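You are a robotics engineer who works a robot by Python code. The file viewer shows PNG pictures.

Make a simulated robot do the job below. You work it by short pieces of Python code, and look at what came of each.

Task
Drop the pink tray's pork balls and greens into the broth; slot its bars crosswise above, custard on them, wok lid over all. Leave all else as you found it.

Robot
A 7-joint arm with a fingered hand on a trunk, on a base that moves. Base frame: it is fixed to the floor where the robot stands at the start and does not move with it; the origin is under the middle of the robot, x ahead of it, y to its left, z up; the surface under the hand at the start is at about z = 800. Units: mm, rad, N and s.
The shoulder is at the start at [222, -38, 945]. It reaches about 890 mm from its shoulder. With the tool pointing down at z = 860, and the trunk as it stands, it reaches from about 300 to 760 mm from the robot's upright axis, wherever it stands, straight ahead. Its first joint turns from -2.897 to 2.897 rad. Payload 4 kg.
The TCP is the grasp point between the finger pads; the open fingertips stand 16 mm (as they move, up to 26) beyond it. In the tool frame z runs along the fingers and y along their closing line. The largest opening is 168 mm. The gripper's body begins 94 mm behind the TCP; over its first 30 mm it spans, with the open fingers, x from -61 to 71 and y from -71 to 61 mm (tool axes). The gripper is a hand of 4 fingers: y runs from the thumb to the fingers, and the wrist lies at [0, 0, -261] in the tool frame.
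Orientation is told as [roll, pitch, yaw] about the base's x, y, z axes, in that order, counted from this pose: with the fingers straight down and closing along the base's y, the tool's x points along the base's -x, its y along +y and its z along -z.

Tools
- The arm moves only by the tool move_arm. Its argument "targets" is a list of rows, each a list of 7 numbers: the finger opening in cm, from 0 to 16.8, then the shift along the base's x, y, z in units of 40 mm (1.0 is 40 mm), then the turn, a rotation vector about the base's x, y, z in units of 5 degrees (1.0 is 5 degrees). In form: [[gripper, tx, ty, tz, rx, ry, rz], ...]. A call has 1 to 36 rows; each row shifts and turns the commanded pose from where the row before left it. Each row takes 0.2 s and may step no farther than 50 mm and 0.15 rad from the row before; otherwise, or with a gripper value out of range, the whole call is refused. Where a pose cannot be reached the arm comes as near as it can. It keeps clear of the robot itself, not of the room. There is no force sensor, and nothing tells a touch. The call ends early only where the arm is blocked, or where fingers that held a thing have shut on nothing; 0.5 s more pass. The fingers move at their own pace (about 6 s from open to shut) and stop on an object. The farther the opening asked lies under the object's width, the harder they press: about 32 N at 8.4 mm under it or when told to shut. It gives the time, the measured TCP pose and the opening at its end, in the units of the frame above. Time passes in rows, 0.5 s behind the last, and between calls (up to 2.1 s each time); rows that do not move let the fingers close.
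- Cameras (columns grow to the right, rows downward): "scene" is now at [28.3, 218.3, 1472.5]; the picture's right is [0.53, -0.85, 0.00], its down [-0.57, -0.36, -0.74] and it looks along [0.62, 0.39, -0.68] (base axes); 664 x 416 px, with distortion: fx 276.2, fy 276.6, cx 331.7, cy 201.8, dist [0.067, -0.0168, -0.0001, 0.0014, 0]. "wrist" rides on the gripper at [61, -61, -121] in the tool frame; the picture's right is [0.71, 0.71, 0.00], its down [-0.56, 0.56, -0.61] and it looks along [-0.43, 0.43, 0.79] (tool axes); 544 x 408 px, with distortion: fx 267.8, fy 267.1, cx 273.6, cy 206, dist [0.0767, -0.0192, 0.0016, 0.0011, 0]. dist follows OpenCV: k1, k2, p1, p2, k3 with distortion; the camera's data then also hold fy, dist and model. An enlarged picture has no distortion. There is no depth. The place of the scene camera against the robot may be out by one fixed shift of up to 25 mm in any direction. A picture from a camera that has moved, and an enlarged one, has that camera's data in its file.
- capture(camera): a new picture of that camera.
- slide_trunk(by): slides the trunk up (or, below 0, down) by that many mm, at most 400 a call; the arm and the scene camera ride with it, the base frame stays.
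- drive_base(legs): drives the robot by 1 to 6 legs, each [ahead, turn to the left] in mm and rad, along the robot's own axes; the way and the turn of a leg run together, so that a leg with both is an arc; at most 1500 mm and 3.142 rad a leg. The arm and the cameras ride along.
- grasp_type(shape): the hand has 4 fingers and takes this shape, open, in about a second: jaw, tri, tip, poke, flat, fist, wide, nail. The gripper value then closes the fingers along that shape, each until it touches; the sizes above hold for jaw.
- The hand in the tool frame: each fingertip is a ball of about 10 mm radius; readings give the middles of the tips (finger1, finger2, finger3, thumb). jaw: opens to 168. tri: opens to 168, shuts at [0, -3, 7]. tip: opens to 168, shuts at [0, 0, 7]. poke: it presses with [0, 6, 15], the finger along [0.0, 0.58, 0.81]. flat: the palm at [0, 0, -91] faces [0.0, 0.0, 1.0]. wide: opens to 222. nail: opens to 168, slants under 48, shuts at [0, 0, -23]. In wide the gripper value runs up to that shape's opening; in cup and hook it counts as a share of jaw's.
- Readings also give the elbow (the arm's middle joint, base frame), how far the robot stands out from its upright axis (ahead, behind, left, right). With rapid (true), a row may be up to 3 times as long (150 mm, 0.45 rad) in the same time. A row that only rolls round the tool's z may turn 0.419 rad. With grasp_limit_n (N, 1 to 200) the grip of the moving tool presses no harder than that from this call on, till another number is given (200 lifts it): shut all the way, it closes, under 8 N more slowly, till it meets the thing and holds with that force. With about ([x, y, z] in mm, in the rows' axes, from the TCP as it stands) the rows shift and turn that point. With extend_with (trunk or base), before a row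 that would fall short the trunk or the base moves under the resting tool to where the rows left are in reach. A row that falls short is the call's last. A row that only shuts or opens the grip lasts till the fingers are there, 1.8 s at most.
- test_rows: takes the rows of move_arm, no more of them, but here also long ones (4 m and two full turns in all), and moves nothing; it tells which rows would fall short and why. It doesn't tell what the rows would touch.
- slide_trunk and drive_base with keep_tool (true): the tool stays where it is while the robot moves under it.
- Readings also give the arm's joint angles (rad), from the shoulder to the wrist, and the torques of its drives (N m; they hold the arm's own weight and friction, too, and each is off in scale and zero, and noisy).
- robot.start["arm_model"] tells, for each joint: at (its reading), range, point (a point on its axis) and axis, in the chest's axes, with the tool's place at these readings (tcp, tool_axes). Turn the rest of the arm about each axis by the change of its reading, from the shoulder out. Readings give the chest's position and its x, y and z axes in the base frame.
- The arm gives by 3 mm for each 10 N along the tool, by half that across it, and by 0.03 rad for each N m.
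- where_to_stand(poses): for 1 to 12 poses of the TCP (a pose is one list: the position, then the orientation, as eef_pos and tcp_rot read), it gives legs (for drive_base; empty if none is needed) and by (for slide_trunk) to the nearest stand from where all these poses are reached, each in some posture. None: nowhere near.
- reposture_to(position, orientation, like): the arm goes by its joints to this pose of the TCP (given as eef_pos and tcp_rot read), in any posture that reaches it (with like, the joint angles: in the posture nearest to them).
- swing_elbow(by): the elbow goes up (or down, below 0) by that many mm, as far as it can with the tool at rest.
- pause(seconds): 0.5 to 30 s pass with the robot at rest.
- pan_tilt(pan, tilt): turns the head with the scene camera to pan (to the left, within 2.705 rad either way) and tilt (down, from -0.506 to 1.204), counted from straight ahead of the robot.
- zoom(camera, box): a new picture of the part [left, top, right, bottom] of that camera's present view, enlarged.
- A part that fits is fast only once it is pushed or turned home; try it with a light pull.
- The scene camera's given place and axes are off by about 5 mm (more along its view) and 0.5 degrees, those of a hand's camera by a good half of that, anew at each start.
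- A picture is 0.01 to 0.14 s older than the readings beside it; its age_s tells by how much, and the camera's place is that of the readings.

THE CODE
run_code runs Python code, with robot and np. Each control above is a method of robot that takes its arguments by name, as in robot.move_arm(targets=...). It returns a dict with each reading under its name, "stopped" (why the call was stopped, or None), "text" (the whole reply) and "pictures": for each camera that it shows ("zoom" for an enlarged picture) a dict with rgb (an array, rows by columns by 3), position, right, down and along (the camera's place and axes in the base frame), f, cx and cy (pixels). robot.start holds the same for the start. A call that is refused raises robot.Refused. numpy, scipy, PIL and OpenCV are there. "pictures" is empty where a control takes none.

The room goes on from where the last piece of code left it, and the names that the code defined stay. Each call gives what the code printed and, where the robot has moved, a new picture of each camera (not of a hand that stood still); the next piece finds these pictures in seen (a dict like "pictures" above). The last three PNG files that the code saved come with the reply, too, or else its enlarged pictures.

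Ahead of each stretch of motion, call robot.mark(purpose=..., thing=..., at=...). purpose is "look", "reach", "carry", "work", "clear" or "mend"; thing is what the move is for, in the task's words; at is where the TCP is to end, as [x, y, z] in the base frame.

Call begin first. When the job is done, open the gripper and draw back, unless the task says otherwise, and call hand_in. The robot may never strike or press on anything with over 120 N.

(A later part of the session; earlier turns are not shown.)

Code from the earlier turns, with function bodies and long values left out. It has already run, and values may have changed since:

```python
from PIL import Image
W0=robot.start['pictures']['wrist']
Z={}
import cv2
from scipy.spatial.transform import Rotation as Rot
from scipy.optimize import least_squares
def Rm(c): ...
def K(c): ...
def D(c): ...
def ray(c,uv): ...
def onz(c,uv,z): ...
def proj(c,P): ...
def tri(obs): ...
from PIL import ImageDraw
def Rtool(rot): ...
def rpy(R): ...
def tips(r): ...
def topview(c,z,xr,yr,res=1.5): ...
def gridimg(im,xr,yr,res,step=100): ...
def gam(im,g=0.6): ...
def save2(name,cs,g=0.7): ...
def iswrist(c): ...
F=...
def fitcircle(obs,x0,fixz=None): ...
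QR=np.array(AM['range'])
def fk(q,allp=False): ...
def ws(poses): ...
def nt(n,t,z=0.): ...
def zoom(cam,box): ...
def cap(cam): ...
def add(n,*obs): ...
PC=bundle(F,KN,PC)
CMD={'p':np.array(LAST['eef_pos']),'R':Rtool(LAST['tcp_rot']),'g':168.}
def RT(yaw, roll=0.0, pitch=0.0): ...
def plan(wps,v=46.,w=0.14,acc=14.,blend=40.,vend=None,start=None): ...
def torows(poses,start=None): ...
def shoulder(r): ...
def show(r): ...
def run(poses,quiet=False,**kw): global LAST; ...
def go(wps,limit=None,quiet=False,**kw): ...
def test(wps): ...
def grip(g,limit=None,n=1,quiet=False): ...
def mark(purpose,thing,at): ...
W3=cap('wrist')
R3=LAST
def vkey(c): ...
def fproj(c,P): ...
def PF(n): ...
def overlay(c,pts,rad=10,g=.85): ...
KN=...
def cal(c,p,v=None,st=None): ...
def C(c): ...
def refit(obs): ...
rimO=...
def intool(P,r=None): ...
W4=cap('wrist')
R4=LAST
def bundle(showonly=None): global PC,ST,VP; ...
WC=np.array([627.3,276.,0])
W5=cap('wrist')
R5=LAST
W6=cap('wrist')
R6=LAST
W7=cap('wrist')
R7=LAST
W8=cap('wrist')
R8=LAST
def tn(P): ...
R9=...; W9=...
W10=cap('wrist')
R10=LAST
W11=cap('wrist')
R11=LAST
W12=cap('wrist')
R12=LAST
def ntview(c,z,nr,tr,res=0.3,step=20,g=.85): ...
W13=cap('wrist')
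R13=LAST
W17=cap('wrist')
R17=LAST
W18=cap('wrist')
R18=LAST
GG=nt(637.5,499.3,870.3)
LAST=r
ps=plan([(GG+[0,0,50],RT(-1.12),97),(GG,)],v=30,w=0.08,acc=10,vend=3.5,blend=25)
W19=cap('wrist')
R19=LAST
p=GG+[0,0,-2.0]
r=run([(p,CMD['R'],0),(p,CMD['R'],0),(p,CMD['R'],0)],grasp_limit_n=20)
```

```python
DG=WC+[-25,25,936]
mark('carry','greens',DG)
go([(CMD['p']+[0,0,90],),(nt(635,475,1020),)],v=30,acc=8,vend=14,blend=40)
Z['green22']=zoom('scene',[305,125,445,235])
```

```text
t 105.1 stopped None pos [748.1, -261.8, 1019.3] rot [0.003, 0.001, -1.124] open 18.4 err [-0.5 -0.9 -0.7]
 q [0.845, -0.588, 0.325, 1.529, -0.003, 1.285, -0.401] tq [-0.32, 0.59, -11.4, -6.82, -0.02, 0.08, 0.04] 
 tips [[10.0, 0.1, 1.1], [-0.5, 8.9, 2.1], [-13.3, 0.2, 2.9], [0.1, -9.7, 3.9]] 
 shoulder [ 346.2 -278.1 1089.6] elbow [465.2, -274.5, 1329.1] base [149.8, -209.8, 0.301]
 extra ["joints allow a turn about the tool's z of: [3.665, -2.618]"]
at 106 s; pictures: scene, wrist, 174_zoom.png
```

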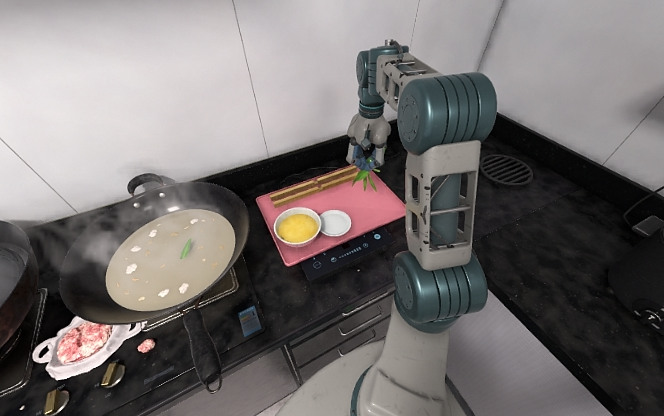

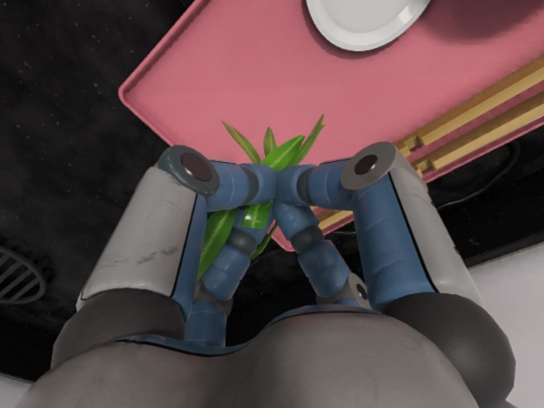

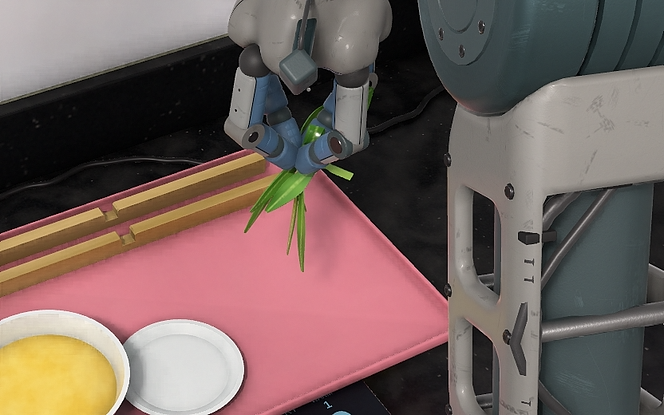

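```python
W22=cap('wrist');Z['barw22']=zoom('wrist',[270,110,440,260])
DG=WC+[-25,35,932]
wp=[(nt(635,250,1060),),(DG+[0,-25,128],),(DG,)]
if test(wp):
    mark('carry','greens',DG)
    go(wp,blend=50,v=44,acc=12,vend=10,quiet=True)
    mark('clear','greens',DG+[0,0,70])
    grip(72)
    Z['wok23']=zoom('scene',[90,170,260,320])
```

```text
every row is in reach
fingertips at the last pose, as now bent (base frame): [[598.0, 319.0, 932.0], [610.0, 314.0, 931.0], [608.0, 297.0, 929.0], [593.0, 305.0, 930.0]]
t 115.9 stopped None pos [602.3, 310.0, 932.5] rot [0.002, 0.001, -1.124] open 72.3 err [ 0.  -1.   0.5]
 q [-0.154, -0.593, 0.799, 1.08, 0.003, 1.26, 0.597] tq [-0.19, 0.0, -15.93, -6.46, 0.05, 0.03, 0.02] 
 tips [[44.9, 0.5, 6.6], [0.0, 45.4, 7.9], [-45.5, 0.2, 5.7], [0.4, -44.6, 7.0]] 
 shoulder [ 353.7 -119.2 1089.2] elbow [462.1, 63.4, 1246.3] base [149.8, -209.8, 0.301]
 extra ["joints allow a turn about the tool's z of: [2.443, -3.665]"]
at 117 s; pictures: scene, wrist, 177_zoom.png, 181_zoom.png
```

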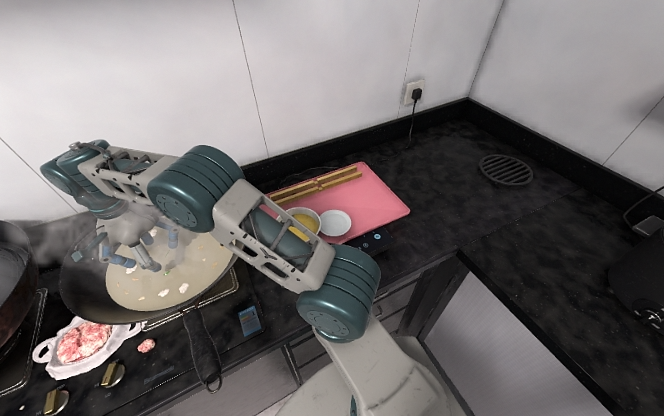

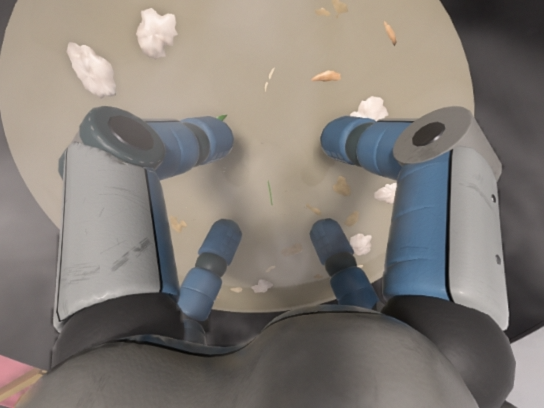

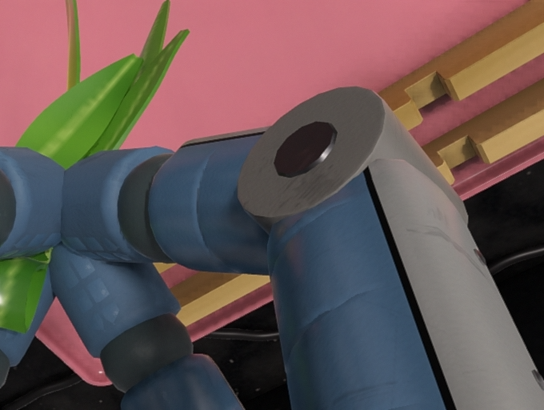

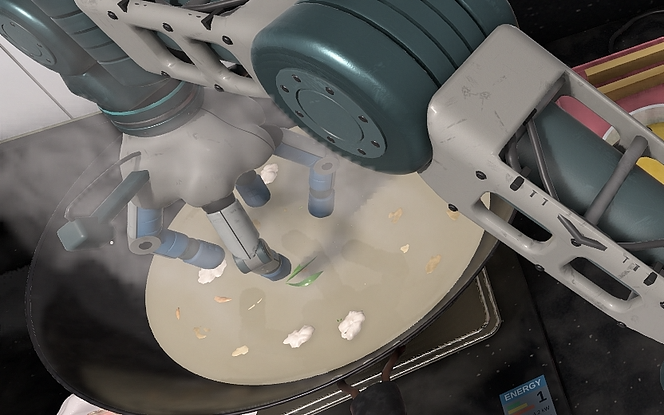

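```python
W23=cap('wrist');R23=LAST
Z['notch23']=zoom('scene',[292,166,340,196]);Z['endR23']=zoom('scene',[330,158,378,188])
Z['rim23']=zoom('scene',[345,158,377,178])
save2('a.png',[Z['notch23'],Z['endR23']],1);save2('b.png',[Z['rim23'],W23],1)
def wokview(c,z,res=0.7,rad=(153.5,),ctr=None,half=215):
    ctr=WC if ctr is None else ctr
    xr=(ctr[0]-half,ctr[0]+half);yr=(ctr[1]-half,ctr[1]+half)
    I=Image.fromarray(topview(C(c),z,xr,yr,res));d=ImageDraw.Draw(I);m=half/res
    for r_ in rad: d.ellipse([m-r_/res,m-r_/res,m+r_/res,m+r_/res],outline=(255,0,0))
    return np.array(I)
def brothedge(c,z=888):
    cc=C(c);im=cv2.GaussianBlur(c['rgb'].astype(np.float32),(0,0),0.8);y=im[...,0]+im[...,1]-1.6*im[...,2];out=[]
    for a in np.arange(0,360,4):
        rs=np.arange(143,165,0.25);P=WC+np.outer(rs,[np.cos(np.radians(a)),np.sin(np.radians(a)),0])+[0,0,z];uv=proj(cc,P).astype(np.float32)
        if uv.min()<2 or uv[:,0].max()>im.shape[1]-3 or uv[:,1].max()>im.shape[0]-3: continue
        v=cv2.remap(y,uv[None,:,0].copy(),uv[None,:,1].copy(),cv2.INTER_LINEAR)[0];g=v[:-6]-v[6:];i=np.argmax(g)
        if g[i]>12 and v[:12].std()<4 and v[:12].mean()>95 and 8<i<len(g)-8 and abs(v[:12].mean()-v[max(i-10,0)])<15: out.append(tuple(uv[i+3]))
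    return out
def rfit(obs,x0,fixz=None):
    def res(v):
        z=v[2] if fixz is None else fixz
        return [np.linalg.norm(onz(c,uv,z)[:2]-v[:2])-v[3] for c,pts in obs for uv in pts]+([0] if fixz is None else [v[2]-fixz])
    s=least_squares(res,x0,loss='cauchy',f_scale=0.7);return s.x,np.median(np.abs(s.fun))
BO=[(C(c),brothedge(c)) for c in [W4,W6,W8,W23,Z['wok17'],Z['wok9'],Z['wokw2'],Z['wok0']]]
for o in BO: print(len(o[1]),rfit([o],[627,276,888,153],888))
print(rfit(BO,[627,276,888,153]))
Image.fromarray(np.hstack([wokview(W23,888),wokview(Z['wok17'],888)])).save('c.png')
```

```text
9 (array([628.1, 275.3, 888. , 152.4]), np.float64(0.14324810786656883))
15 (array([623.7, 276.2, 888. , 152.9]), np.float64(0.13515961539857813))
11 (array([625.1, 274.7, 888. , 150.3]), np.float64(0.06159321178253663))
9 (array([625.6, 275.7, 888. , 153.7]), np.float64(0.07625037578864635))
81 (array([626.4, 275.9, 888. , 153.9]), np.float64(0.20743919064611305))
87 (array([626.4, 275.9, 888. , 153.9]), np.float64(0.19870256581693013))
80 (array([627.3, 275.2, 888. , 153.4]), np.float64(0.21928294318317398))
67 (array([627. , 275.8, 888. , 153.4]), np.float64(0.1838527255714979))
(array([627.2, 276. , 887.4, 153.8]), np.float64(0.35591863351768893))
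at 118 s; pictures: a.png, b.png, c.png
```

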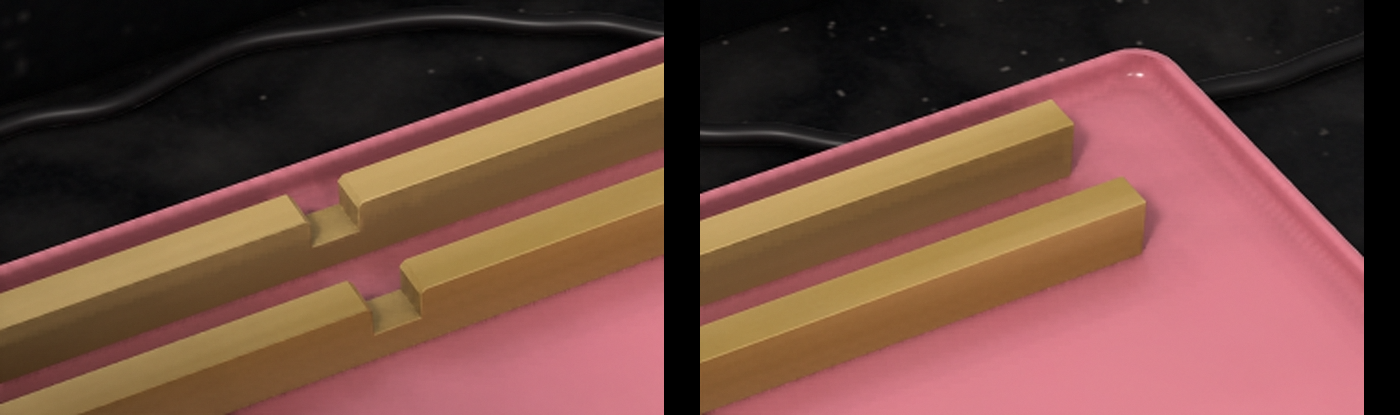

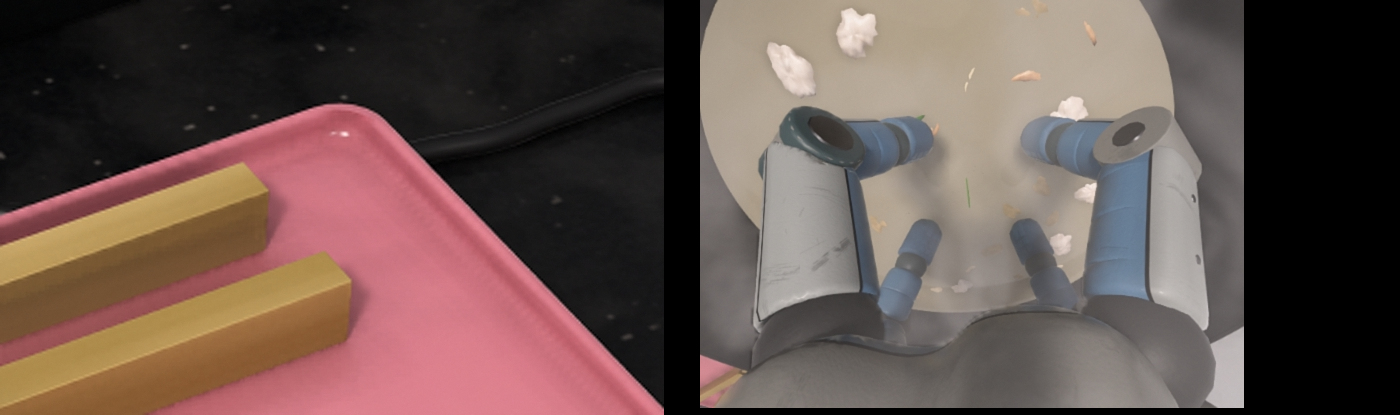

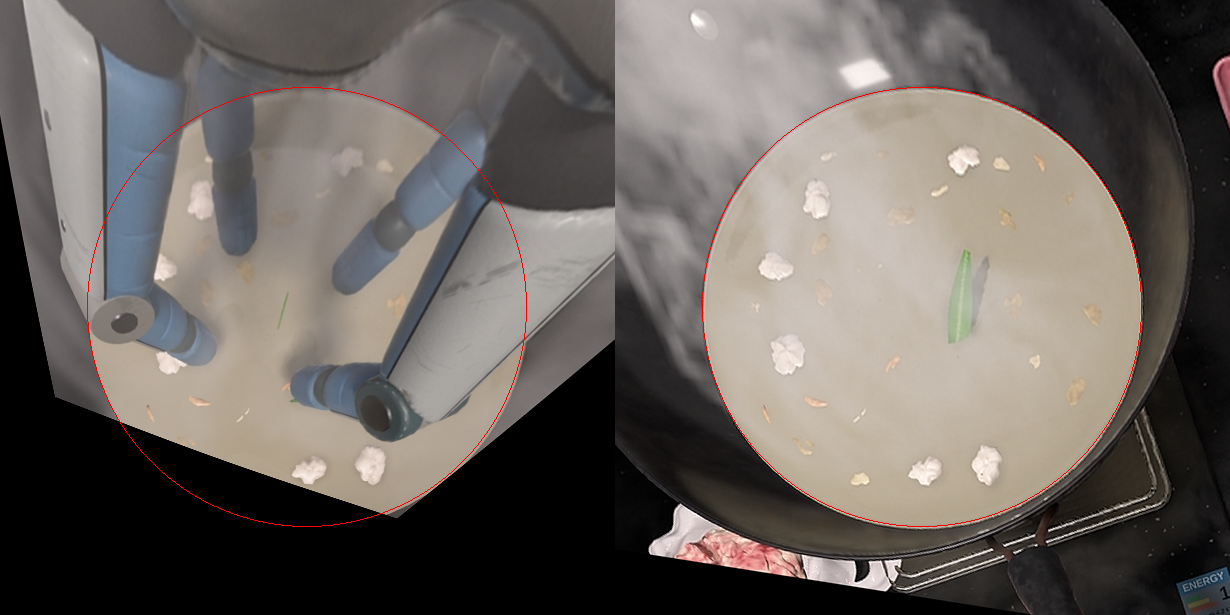

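```python
WC=np.array([626.6,275.8,0]);zb=873.8
print([tn(onz(C(Z['notch23']),uv,zb)) for uv in [(349,281),(365,308),(406,260),(424,287),(289,195),(306,220),(343,176),(362,199)]])
print([tn(onz(C(Z['endR23']),uv,zb)) for uv in [(424,177),(446,202),(353,99),(374,124)]])
print('rim',[tn(onz(C(Z['notch23']),uv,863)) for uv in [(0,263),(330,151),(664,37)]])
GB=nt(752.8,381,873)
YB=-2.031
wp=[(CMD['p']+[0,-20,85],None,32),(nt(690,190,1015),RT(-1.7)),(GB+[0,0,90],RT(YB)),(GB+[0,0,32],)]
if test(wp+[(GB,)]):
    mark('reach','first bar',GB)
    go(wp,blend=50,vend=9)
    W24=cap('wrist');R24=LAST
    Z['b24w']=zoom('wrist',[180,80,370,260]);Z['b24s']=zoom('scene',[285,150,355,200]);Z['wok24']=zoom('scene',[40,170,280,330])
```

```text
[array([756.6, 373.6, 873.8]), array([746. , 373.1, 873.8]), array([757.1, 389.2, 873.8]), array([746.3, 389.1, 873.8]), array([792.2, 373.1, 873.8]), array([781.7, 373.2, 873.8]), array([792.6, 388.1, 873.8]), array([782.5, 388.8, 873.8])]
[array([760.1, 545.8, 873.8]), array([748.9, 545.8, 873.8]), array([796.2, 545.3, 873.8]), array([784.7, 545. , 873.8])]
rim [array([813. , 302.4, 863. ]), array([814.3, 393.7, 863. ]), array([815.9, 491.7, 863. ])]
every row is in reach
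fingertips at the last pose, as now bent (base frame): [[852.0, -97.0, 867.0], [873.0, -157.0, 867.0], [812.0, -178.0, 868.0], [792.0, -117.0, 867.0]]
t 121.8 stopped None pos [833.0, -137.3, 904.7] rot [-0.001, -0.001, -2.029] open 32.3 err [ 0.5 -1.6 -0.3]
 q [0.45, -0.321, 0.721, 1.316, 0.003, 1.105, 0.625] tq [0.23, -0.23, -15.41, -6.05, 0.03, -0.05, 0.07] 
 tips [[25.2, -0.3, 6.6], [-0.5, 25.3, 6.9], [-25.3, 0.4, 6.6], [-0.3, -25.6, 6.5]] 
 shoulder [ 368.6 -217.  1090.1] elbow [566.6, -182.6, 1262.4] base [149.8, -209.8, 0.301]
 extra ["joints allow a turn about the tool's z of: [2.443, -3.665]"]
at 122 s; pictures: scene, wrist, 190_zoom.png, 191_zoom.png, 192_zoom.png
```

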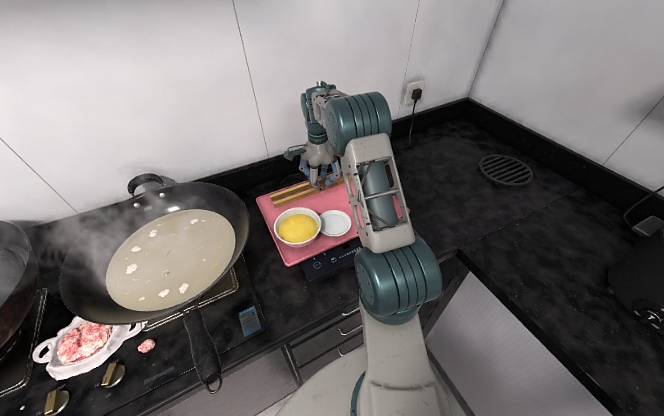

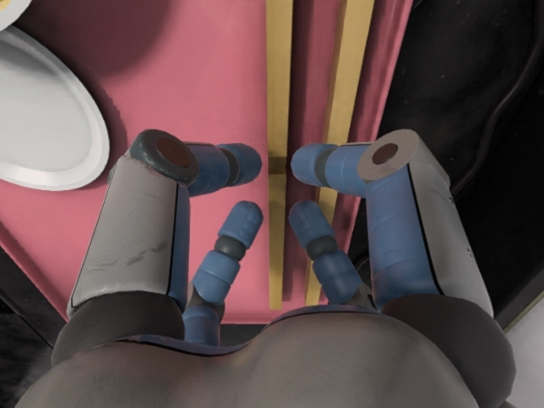

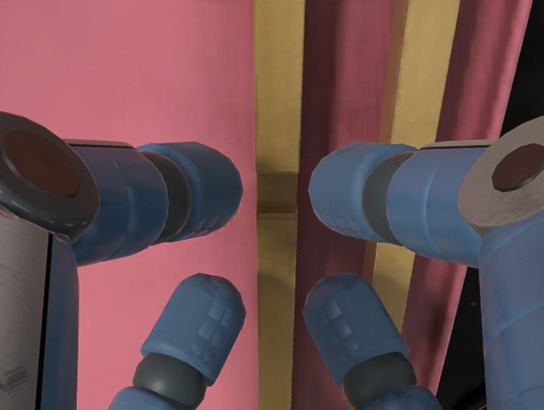

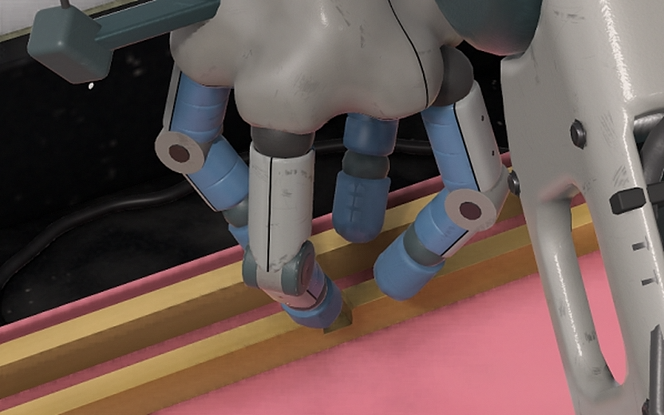

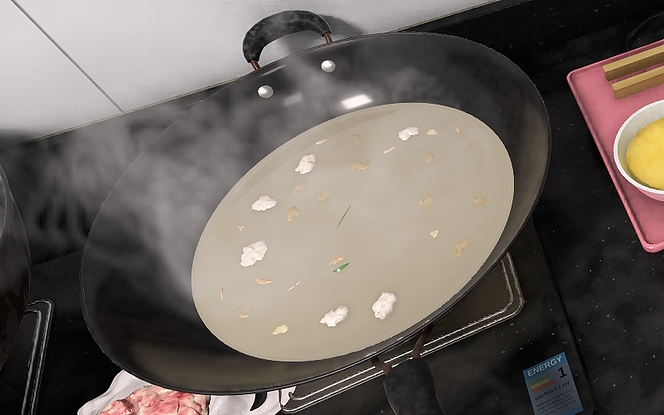

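```python
c=C(Z['b24w'])
print('bars',[tn(onz(c,uv,zb)) for uv in [(254,0),(304,0),(409,0),(460,0),(257,172),(298,172),(258,213),(297,213)]])
print('rim',[tn(onz(c,uv,863)) for uv in [(488,0),(503,0),(531,0)]],'tcp',tn(np.array(LAST['eef_pos'])))
print('ends',[tn(onz(C(W24),uv,zb)) for uv in [(276,308),(312,305)]])
GB=GB+nt(0.0,-0.5,1.0)
mark('reach','first bar',GB)
go([(GB,)],v=12,acc=8,vend=3)
Z['b25w']=zoom('wrist',[180,80,370,260]);Z['b25s']=zoom('scene',[285,150,355,200])
```

```text
bars [array([746.1, 331.5, 873.8]), array([757.6, 331.3, 873.8]), array([781.7, 330.8, 873.8]), array([793.4, 330.6, 873.8]), array([747.1, 375.2, 873.8]), array([758.3, 375. , 873.8]), array([747.5, 388.2, 873.8]), array([758.7, 388. , 873.8])]
rim [array([803.5, 332.8, 863. ]), array([807.2, 332.7, 863. ]), array([814.1, 332.6, 863. ])] tcp [752.4 382.4 904.7]
ends [array([756.1, 543.5, 873.8]), array([791.5, 537.3, 873.8])]
t 123.0 stopped None pos [832.7, -135.7, 874.4] rot [0.005, -0.001, -2.028] open 32.1 err [ 0.4 -0.4  0.4]
 q [0.447, -0.323, 0.77, 1.346, 0.003, 1.025, 0.628] tq [-0.32, 0.06, -14.83, -5.99, 0.06, 0.23, -0.04] 
 tips [[25.2, -0.3, 6.6], [-0.5, 25.3, 6.9], [-25.3, 0.4, 6.6], [-0.3, -25.6, 6.5]] 
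 shoulder [ 368.4 -216.5 1090.1] elbow [569.0, -181.3, 1254.1] base [149.8, -209.8, 0.301]
 extra ["joints allow a turn about the tool's z of: [2.443, -3.665]"]
at 123 s; pictures: scene, wrist, 195_zoom.png, 196_zoom.png
```

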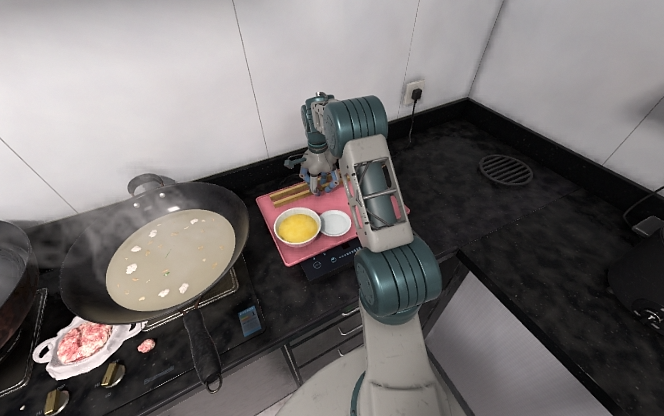

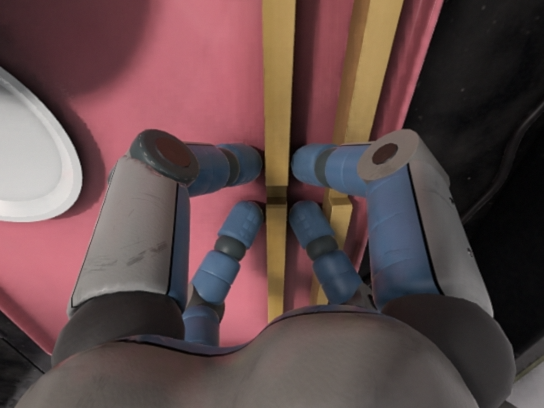

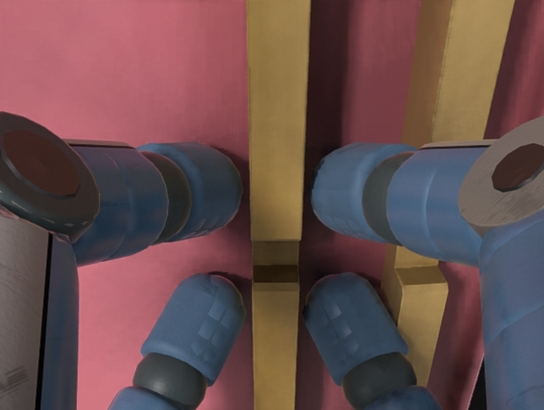

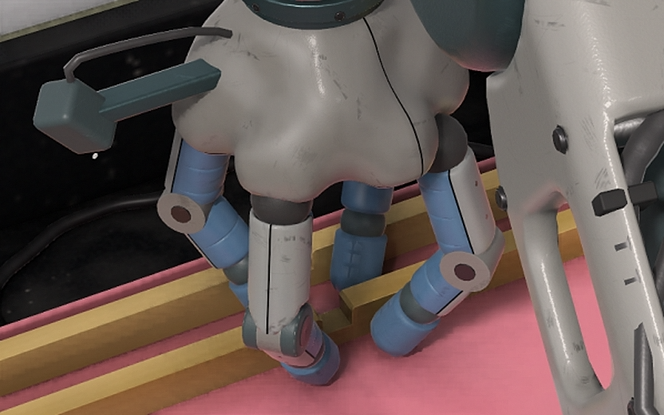

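```python
W25=cap('wrist');R25=LAST
r=grip(12,limit=14,n=2)
Z['b26w']=zoom('wrist',[180,80,370,260])
mark('carry','first bar',WC+[0,0,917])
go([(GB+[0,0,70],)],v=25,acc=7,vend=14)
W27=cap('wrist');R27=LAST
Z['b27w']=zoom('wrist',[180,80,370,260]);Z['b27s']=zoom('scene',[260,135,380,210])
```

```text
t 124.4 stopped None pos [832.7, -135.6, 874.0] rot [0.001, 0.0, -2.027] open 18.3 err [ 0.4 -0.3 -0. ]
 q [0.449, -0.323, 0.77, 1.346, 0.002, 1.025, 0.628] tq [-0.29, 0.26, -14.64, -5.86, -0.14, 0.22, 0.07] 
 tips [[20.4, 0.3, 6.1], [-0.4, 18.9, 6.0], [-15.3, 0.3, 4.8], [-0.5, -16.6, 5.9]] 
 shoulder [ 368.6 -216.8 1090.1] elbow [573.7, -180.6, 1253.0] base [149.8, -209.8, 0.301]
 extra ["joints allow a turn about the tool's z of: [2.443, -3.665]"]
t 126.2 stopped None pos [831.0, -138.0, 944.6] rot [0.002, -0.002, -2.028] open 18.8 err [-1.3 -2.7  0.6]
 q [0.466, -0.346, 0.675, 1.255, 0.003, 1.211, 0.632] tq [-0.16, 0.5, -14.99, -6.66, -0.03, 0.03, 0.03] 
 tips [[18.9, 0.5, 6.5], [-0.4, 18.9, 6.0], [-15.3, 0.3, 4.8], [-0.5, -16.6, 5.9]] 
 shoulder [ 366.3 -220.3 1090. ] elbow [551.9, -185.1, 1271.8] base [149.9, -209.8, 0.301]
 extra ["joints allow a turn about the tool's z of: [2.443, -3.665]"]
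at 126 s; pictures: scene, wrist, 200_zoom.png, 203_zoom.png, 204_zoom.png
```

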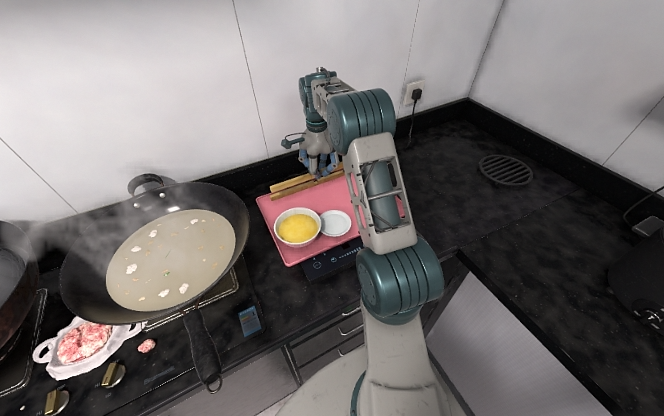

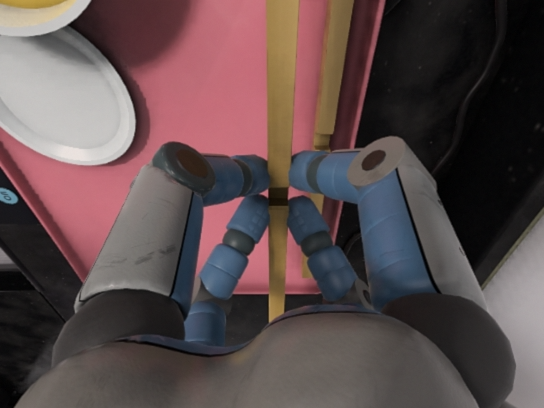

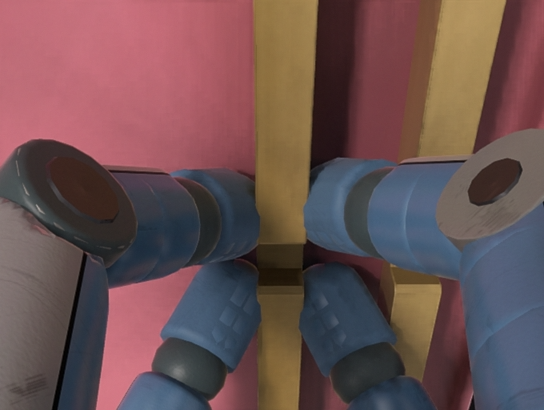

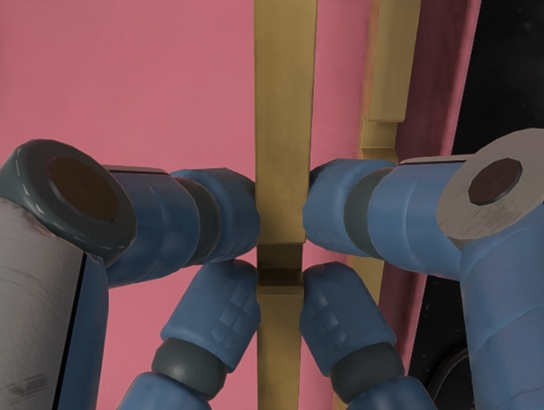

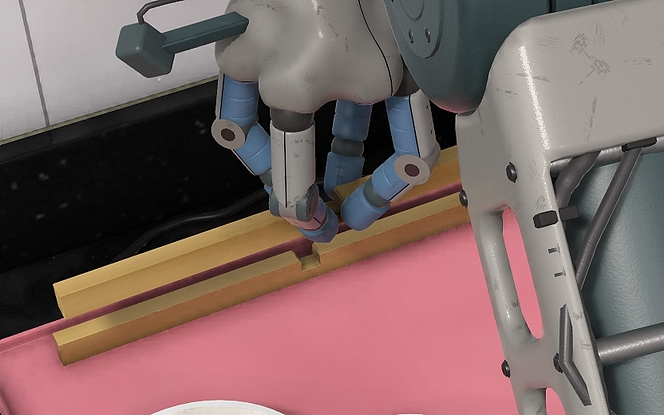

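```python
def Ctool(c):
    # calibrated wrist camera in the tool frame
    c2=dict(c);Rw=Rm(W0)@Rtool(robot.start['tcp_rot'])
    c2['position']=WPOS.copy();c2['right'],c2['down'],c2['along']=WROT
    return cal(c2,PC)
prs=[(W3,R3),(W4,R4),(W5,R5),(W6,R6),(W7,R7),(W8,R8),(W9,R9),(W12,R12),(W24,R24),(W25,R25),(W0,robot.start)]
ps_=np.array([intool(c['position'],r) for c,r in prs]);print(ps_)
WPOS=np.median(ps_,0);M=np.median([Rm(c)@Rtool(r['tcp_rot']) for c,r in prs],0);u,s,vt=np.linalg.svd(M);WROT=u@vt
with np.printoptions(precision=4):print(WPOS,WROT)
A45=np.array([[-1,1,0],[1,1,0],[0,0,2**.5]])/2**.5  # along the bar away from camera, right in picture, z
def barpt(c,uv,z): return A45@onz(Ctool(c),uv,z)
print([barpt(Z['b27w'],uv,-0.5) for uv in [(254,0),(318,0),(259,245),(304,243),(258,294),(303,293),(257,405),(301,405)]])
print([barpt(W27,uv,-0.5) for uv in [(266,2),(299,2),(269,315),(285,310)]])
HB=WC+[0,0,932]
wp=[(GB+nt(-15,-60,125),RT(-1.85)),(HB+[5,-20,73],RT(-0.33)),(HB,RT(-0.302))]
if test(wp):
    go(wp,blend=40,v=40,w=0.125,acc=10,vend=7)
    W28=cap('wrist');R28=LAST
    Z['b28w']=zoom('wrist',[180,80,370,260]);Z['b28s']=zoom('scene',[90,180,260,330]);Z['bars28']=zoom('scene',[268,155,388,215])
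```

```text
[[  58.1  -61.  -121.3]
 [  59.4  -61.3 -121.3]
 [  61.1  -63.  -122.7]
 [  61.4  -63.4 -121.4]
 [  60.3  -63.2 -122.5]
 [  60.6  -62.9 -121. ]
 [  60.6  -60.8 -121.3]
 [  61.1  -62.6 -122.6]
 [  58.3  -59.5 -122.1]
 [  59.   -60.9 -123.1]
 [  61.8  -63.7 -120.3]]
[  60.6036  -62.5659 -121.4482] [[ 0.7072  0.707  -0.0002]
 [-0.5577  0.5577 -0.6147]
 [-0.4345  0.4349  0.7887]]
[array([-62.3,  -5.5,  -0.5]), array([-62.3,   6.1,  -0.5]), array([-9. , -5.2, -0.5]), array([-9.5,  5.3, -0.5]), array([ 5.7, -5.6, -0.5]), array([ 5.4,  5.6, -0.5]), array([46.6, -6.4, -0.5]), array([46.6,  6.3, -0.5])]
[array([-86.9,  -5.4,  -0.5]), array([-86.8,   6.1,  -0.5]), array([114.4,  -6.8,  -0.5]), array([107.2,   5.9,  -0.5])]
every row is in reach
fingertips at the last pose, as now bent (base frame): [[608.0, 280.0, 927.0], [632.0, 293.0, 927.0], [642.0, 270.0, 928.0], [622.0, 259.0, 927.0]]
t 130.9 stopped None pos [625.2, 275.4, 932.9] rot [0.001, 0.001, -0.304] open 18.9 err [-1.4 -0.4  0.9]
 q [-0.016, -0.689, 0.784, 1.108, -0.007, 1.248, -0.258] tq [-0.54, 0.67, -15.97, -6.89, -0.06, 0.08, 0.04] 
 tips [[18.9, 0.5, 6.5], [-0.4, 18.9, 6.0], [-17.3, 0.1, 5.8], [-0.5, -16.6, 5.9]] 
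 shoulder [ 360.4 -141.4 1089.7] elbow [472.6, 36.5, 1247.9] base [149.8, -209.8, 0.301]
 extra ["joints allow a turn about the tool's z of: [3.316, -2.793]"]
at 131 s; pictures: scene, wrist, 209_zoom.png, 210_zoom.png, 211_zoom.png
```

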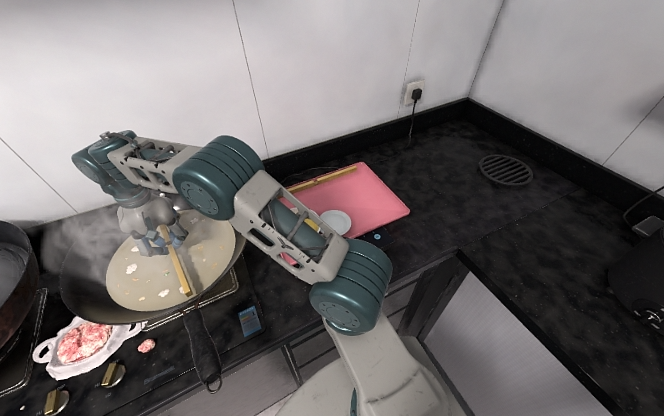

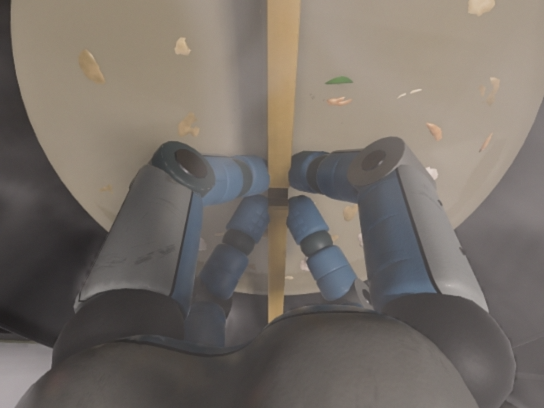

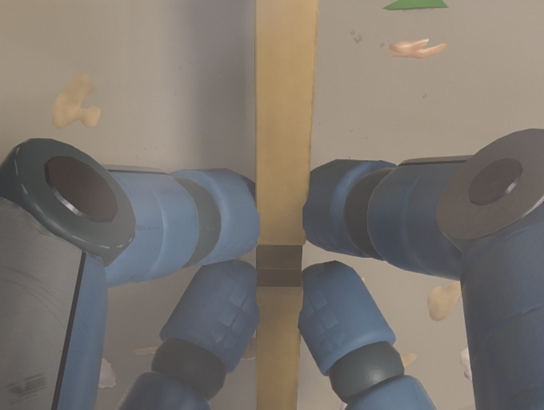

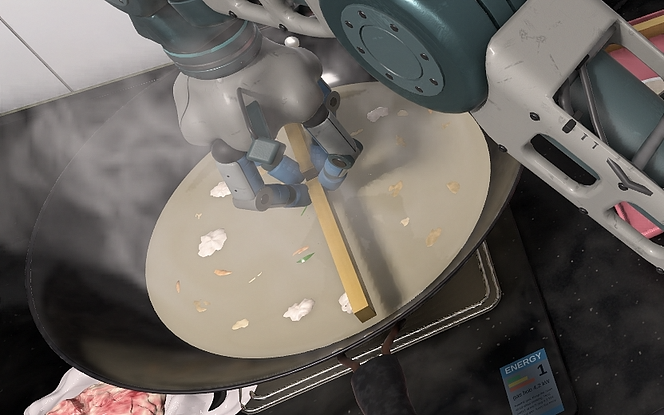

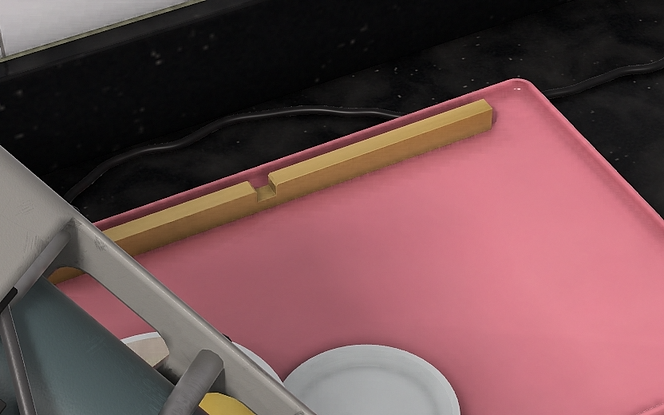

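```python
WPOS=np.array([61.,-61,-121])
prs+=[(W10,R10),(W11,R11),(W13,R13),(W17,R17),(W18,R18),(W19,R19),(W23,R23),(W27,R27),(W28,R28)]
def rs_(v): return np.concatenate([c['position']-np.array(r['eef_pos'])-Rtool(r['tcp_rot'])@np.r_[v[3:5],-121]-v[:3] for c,r in prs])
s=least_squares(rs_,[0,0,0,61,-61]);print(s.x,s.fun.std());BIAS=s.x[:3]
def truepose(w):
    R=Rm(w).T@WROT;return np.array(w['position'])-R@WPOS,R
KN=[(c,uv,P+BIAS) for c,uv,P in KN[:9]]
p,R=truepose(W3);T=p+np.array([[0,30.6,6.5],[0,-30.6,6.5]])@R.T
KN+=[(Z['tipw3'],(160,113),T[1]),(Z['tipw3'],(317,247),T[0])]
add('9',(W7,(405,80)));add('4',(W7,(468,82)));add('230',(W7,(500,27)));add('d1',(W7,(255,41)));add('d2',(W7,(300,42)))
F['230'].pop()
for i,(a,b) in enumerate([((268,374),(380,82)),((359,373),(308,38)),((454,302),(180,75)),((396,349),(259,48)),((453,234),(139,154)),((229,354),(395,120)),((152,125),(300,342)),((101,202),(375,299))]): add('lfx%d'%i,(Z['green12'],a),(Z['greenw12'],b))
for i,(a,b) in enumerate([((349,281),(298,172)),((406,260),(297,213))]): add('nt%d'%i,(Z['notch23'],a),(Z['b24w'],b))
add('nt0',(Z['b25w'],(300,240)));add('nt1',(Z['b25w'],(299,290)))
add('bi',(W28,(182,46)));add('bi',(W6,(261,25)));add('bh',(W6,(358,13)));add('bi',(W8,(173,112)));add('bb',(W23,(156,33)));add('ba',(W23,(91,68)))
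bundle(['ball1','plus','stem','nt0','nt1','bc','bi','lfx0','lfx4','lfx7'])
BO=[(C(c),brothedge(c)) for c in [W4,W6,W8,W23,W28,Z['wok17'],Z['wok9'],Z['wokw2'],Z['wok0']]]
x,e=rfit(BO,[627,276,888,153]);print(x,e);WC=np.array([x[0],x[1],0]);ZBR=x[2]
o=[(W28,[(12,20),(17,80),(40,148),(75,203),(105,234),(260,295),(290,294),(470,200),(510,145),(538,85)])]
print('W28',rfit(refit(o),x,ZBR))
print('rim',fitcircle(refit(rimO),[620,250,950,200]))
print('true tcp',truepose(W28)[0],'cmd',CMD['p'])
print([barpt(Z['b28w'],uv,-0.5) for uv in [(255,0),(319,0),(258,246),(303,245),(257,294),(302,294),(256,405),(299,405)]])
```

```text
[ -0.   -1.9   0.7  61.2 -61.1] 0.7904040857651088
cost 86.0328164408889 dof 236 
p [ -2.93   1.62   0.32   0.57   0.48  -0.34   9.86   1.34 -12.39  -2.55
  -1.28  -2.1   -0.46   0.07   0.07] [ 1.01  2.07 -0.07] 
sd [1.37 3.3  3.5  0.1  0.09 0.1  1.72 1.55 4.67 0.64 0.65 0.87 0.15 0.14
 0.12 0.92 1.08 0.1 ]
[  28.3  218.3 1472.5] [-0.05 -0.04 -0.25  0.14 -0.02 -0.03]
[  30.5  119.3 1466.9] [ 0.11  0.09 -0.13 -0.    0.03  0.02]
[ 139.7  -87.4 1531.3] [ 0.06  0.13  0.03 -0.02  0.06 -0.01]
[ 139.8  -87.8 1532.2] [-0.04  0.01  0.21 -0.05  0.    0.03]
[ 139.8  -87.4 1531. ] [-0.06 -0.09 -0.1   0.05 -0.04 -0.  ]
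[ 139.9  -87.3 1531.4] [-0.03 -0.07  0.11 -0.04  0.01 -0.03]
[ 140.   -87.6 1531.6] [ 0.06 -0.04  0.09 -0.05 -0.02  0.  ]
[ 288.   102.6 1302.6] [-0.08 -0.07  0.83 -0.01  0.09  0.02]
[ 390.7  -25.5 1368.5] [ 0.28  0.26 -0.42 -0.1  -0.04  0.07]
[ 520.4  336.3 1054. ] [ 0.49  0.1   0.07  0.08 -0.08  0.06]
[ 521.3  239.9 1046. ] [-0.19 -0.74  0.06 -0.07  0.13  0.02]
[ 538.   311.9 1046.1] [ 0.06 -0.42 -0.17 -0.02  0.09 -0.06]
[ 548.8  233.8 1053.8] [ 0.3  -0.48  0.1   0.01  0.09  0.06]
[ 575.1 -191.5 1001.7] [-0.13  0.92 -0.07  0.03 -0.11 -0.05]
[ 576.   197.7 1044.8] [ 0.67 -0.39 -0.1   0.04  0.1   0.1 ]
[ 614.1 -114.4 1122. ] [ 0.87 -0.01  0.05  0.09 -0.21 -0.21]
[ 619.1 -119.7 1000.5] [ 0.58  0.59 -0.07 -0.04 -0.11 -0.03]
[ 621.9 -118.8 1000.3] [-1.41  0.57 -0.31 -0.2   0.14  0.04]
[ 665.9 -317.4 1077. ] [-0.1   0.08 -0.09 -0.05 -0.05  0.01]
[803.6 -55.5 997.1] [ 0.5   0.17 -0.1  -0.04 -0.09 -0.  ]
[ 805.6  -58.6 1026.8] [-0.4  -0.    0.21  0.06  0.07  0.01]
lo1 [312.1 460.  812.1] [1.  0.4 2.  1.3]
bc [594.1 369.1 889.2] [0.6 0.7 0.2 0.4 0.1 0.5]
ball1 [ 691.5 -161.8  871.8] [0.1 0.2 0.4 0.3 0.7 0.2 0.2 0.1]
plus [ 590.4 -239.5  853.4] [0. 0.]
stem [ 683.8 -318.9  858.1] [0. 0.]
bf [566.1 305.1 887.2] [0.7 0.6 0.7 0.7 1.6]
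bi [590.  196.  886.5] [0.3 0.6 0.3 0.7 0.3 0.2 0.4]
lfx0 [ 679.9 -263.5  857.3] [0.1 0.1]
lfx4 [ 745.1 -362.5  856.8] [0.3 0.3]
lfx7 [ 787.2 -213.5  858.8] [0.1 0.1]
nt0 [ 835.  -129.5  872.3] [0.4 0.6 0.3]
nt1 [ 840.  -143.7  872. ] [0.4 0.7 0.3]
[ 1.5  0.4  3.1 -0.4 -1.  -1.4 -2.8  0.6  0.2 -0.  -2.2 -1.4 -0.4  0.4
 -0.6  0.3  0.2 -1.6  0.2  1.3 -0.6 -0.5]
[625.7 274.8 888.9 153.6] 0.2893185625306103
W28 (array([632. , 271.1, 888.9, 149.9]), np.float64(0.25142872606943456))
rim (array([626.5, 275.7, 951.2, 206.7]), np.float64(1.7730248537551823))
true tcp [625.  273.9 932.7] cmd [626.6 275.8 932. ]
[array([-61.6,  -5.3,  -0.5]), array([-61.6,   6.4,  -0.5]), array([-7.5, -5.3, -0.5]), array([-7.8,  5.3, -0.5]), array([ 7. , -5.7, -0.5]), array([ 7. ,  5.6, -0.5]), array([48.3, -6.5, -0.5]), array([48.3,  6.1, -0.5])]
at 131 s; pictures: none, as the robot has not moved
```

```python
cc=C(W28);pts=np.array([onz(cc,uv,ZBR)[:2] for uv in o[0][1]]);s=least_squares(lambda v:np.linalg.norm(pts-v,axis=1)-153.6,WC[:2]);print(s.x,s.fun)
PB=np.array([627.4,276.2,915.5])
mark('carry','first bar',PB)
go([(PB,)],v=6,acc=5,vend=2)
W29=cap('wrist');R29=LAST;print(truepose(W29)[0])
Z['b29w']=zoom('wrist',[180,80,370,260]);Z['b29s']=zoom('scene',[90,180,260,330])
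```

```text
[628.3 271.6] [-3.3 -3.  -2.3 -0.7  0.5 -0.2 -1.8 -5.4 -2.9  0.2]
t 132.4 stopped None pos [627.0, 275.9, 917.8] rot [0.001, 0.001, -0.304] open 19.0 err [-0.4 -0.3  2.3]
 q [-0.01, -0.695, 0.805, 1.126, -0.005, 1.21, -0.258] tq [-0.3, 0.31, -14.8, -5.66, 0.1, 0.12, -0.01] 
 tips [[18.9, 0.5, 6.5], [-0.4, 18.9, 6.0], [-17.3, 0.1, 5.8], [-0.5, -16.6, 5.9]] 
 shoulder [ 360.5 -142.6 1089.7] elbow [478.4, 35.5, 1247.7] base [149.8, -209.8, 0.301]
 extra ["joints allow a turn about the tool's z of: [3.316, -2.793]"]
[627.1 273.2 920.1]
at 132 s; pictures: scene, wrist, 215_zoom.png, 216_zoom.png
```

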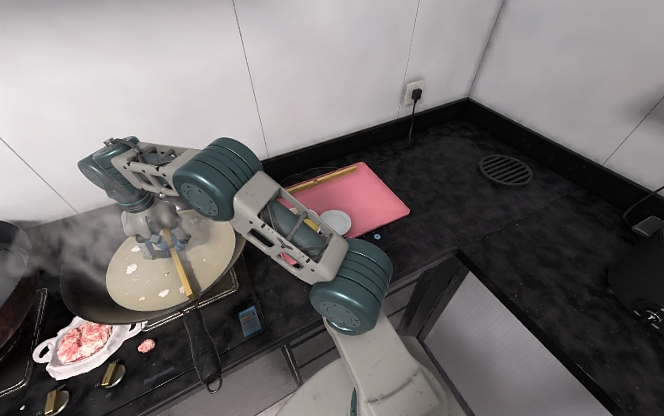

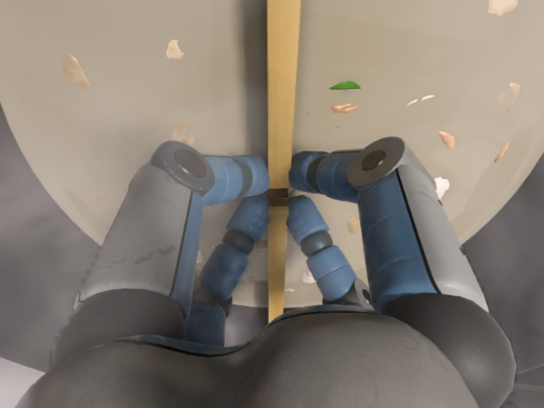

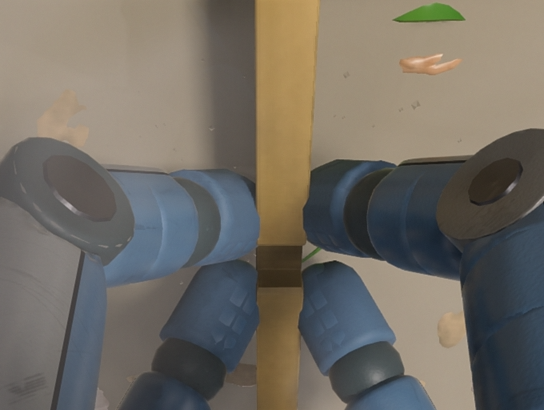

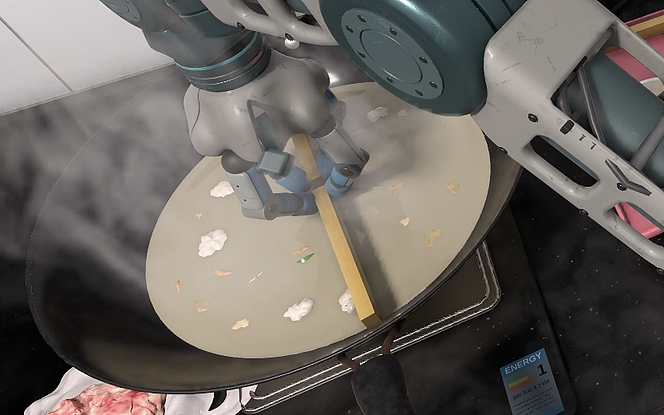

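```python
OFF=np.array([-0.5,-2.6,0.7])  # true minus commanded
def pinch(P,R): return np.array(P,float)-6.5*R[:,2]-OFF
print([tn(onz(C(Z['endL2']),uv,873)) for uv in [(217,155),(234,185)]],[tn(onz(C(Z['b24w']),uv,873)) for uv in [(409,0),(460,0)]],[tn(onz(C(Z['b24w']),uv,863)) for uv in [(503,0),(531,0)]],[tn(onz(C(Z['endR23']),uv,873)) for uv in [(353,99),(374,124)]])
YP=-1.246;RP=RT(YP,0,-0.22)
PP=nt(786.3,252,867)
wp=[(CMD['p']+[0,-15,85],None,17),(nt(740,150,1020),RT(-1.05,0,-0.05)),(pinch(PP+[0,0,110],RP),RP),(pinch(PP+[0,0,30],RP),)]
if test(wp+[(pinch(PP,RP),)]):
    mark('clear','first bar',CMD['p']+[0,0,85])
    r=robot.grasp_type(shape='tip');LAST=r;CMD['g']=168.
    W30=cap('wrist');R30=LAST;Z['b30w']=zoom('wrist',[180,80,370,260])
    mark('reach','second bar',pinch(PP,RP))
    go(wp,blend=50,v=36,w=0.11,acc=11,vend=6,limit=14)
    W31=cap('wrist');R31=LAST
    Z['b31w']=zoom('wrist',[180,80,370,260]);Z['b31s']=zoom('scene',[240,150,330,215]);Z['wok31']=zoom('scene',[90,180,260,330])
    save2('a.png',[W30,Z['wok31']],1);save2('b.png',[Z['b31w'],Z['b31s']],1)
```

```text
[array([790.8, 217.8, 873. ]), array([779.3, 218.4, 873. ])] [array([780.4, 330.9, 873. ]), array([792.4, 330.7, 873. ])] [array([806. , 332.6, 863. ]), array([813. , 332.5, 863. ])] [array([795.5, 546.7, 873. ]), array([783.9, 546.5, 873. ])]
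would fall short: row 3 (row 3: the arm can't take that pose from this posture; short by 29.0 mm and 0.07 rad; another posture of the arm reaches the last pose; with extend_with the robot looks for a place from which the rows are in reach)
fingertips at the last pose, as now bent (base frame): [[820.0, 16.0, 863.0], [843.0, 5.0, 868.0], [831.0, -17.0, 871.0], [810.0, -6.0, 868.0]]
at 132 s; pictures: scene, wrist
```

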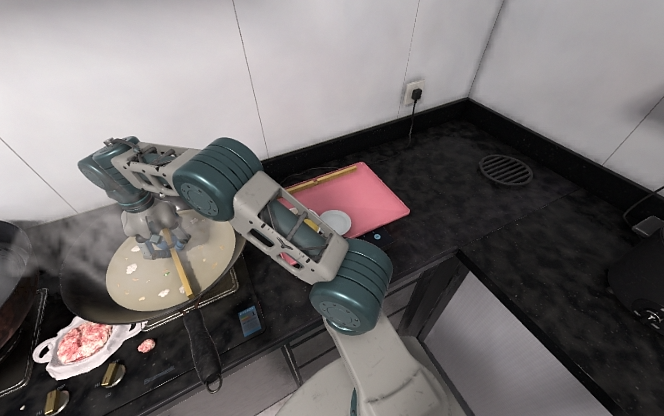

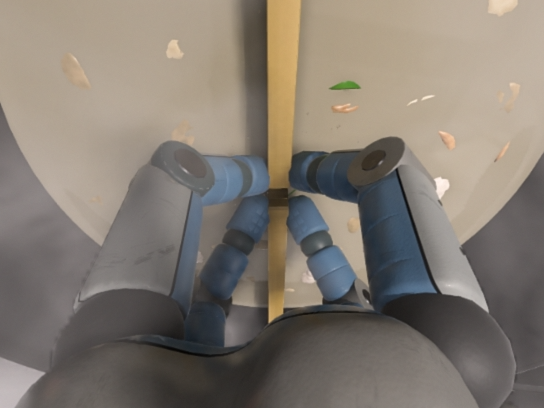

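```python
def testp(ps):
    step=int(np.ceil(len(ps)/36));q=ps[::-1][::step][::-1]
    t=robot.test_rows(targets=torows(q))['text'];print(len(ps),t.split('\n')[0]);return t.startswith('every')
testp(plan(wp+[(pinch(PP,RP),)],blend=50,v=36,w=0.11,acc=11,vend=6))
for pit in (0,-0.1,-0.22):
    R_=RT(YP,0,pit)
    for n1,z1 in ((740,1020),(700,1005)):
        w_=[(CMD['p']+[0,-15,85],None,17),(nt(n1,150,z1),RT(-1.05,0,pit/4)),(pinch(PP+[0,0,90],R_),R_),(pinch(PP,R_),)]
        print(pit,n1,end=' ');testp(plan(w_,blend=50,v=36,w=0.11,acc=11,vend=6))
def ik(p,R,q0,q1=None):
    A=np.array(LAST['chest axes']).T;pl=A.T@(p-np.array(LAST['chest position']));Rl=A.T@R
    def res(q):
        P,Rt=fk(q);return np.r_[P-pl,200*Rot.from_matrix(Rt@Rl.T).as_rotvec(),0.3*(q-q0),0 if q1 is None else 50*(q[0]-q1)]
    s=least_squares(res,np.clip(q0,QR[:,0]+1e-3,QR[:,1]-1e-3),bounds=(QR[:,0],QR[:,1]));return s.x,np.linalg.norm(s.fun[:6])
with np.printoptions(precision=2):
    for q1 in (-0.2,0,0.3,0.6): print(ik(pinch(PP+[0,0,110],RP),RP,np.array(LAST['joint angles']),q1))
```

```text
20 would fall short: row 14 (row 14: the arm can't take that pose from this posture; short by 30.0 mm and 0.07 rad; another posture of the arm reaches the last pose; with extend_with the robot looks for a place from which the rows are in reach)
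0 740 20 every row is in reach
0 700 20 every row is in reach
-0.1 740 20 every row is in reach
-0.1 700 20 every row is in reach
-0.22 740 20 every row is in reach
-0.22 700 20 every row is in reach
(array([-0.19,  0.01,  0.84,  0.87,  0.99,  1.32, -0.82]), np.float64(6.700082741255533))
(array([-0.03, -0.21,  0.84,  0.89,  1.  ,  1.32, -0.77]), np.float64(7.184033294891563))
(array([ 0.18, -0.48,  0.84,  0.88,  0.98,  1.32, -0.69]), np.float64(11.082946829051076))
(array([ 0.34, -0.68,  0.86,  0.86,  0.94,  1.33, -0.62]), np.float64(16.49444720232071))
at 132 s; pictures: scene, wrist
```

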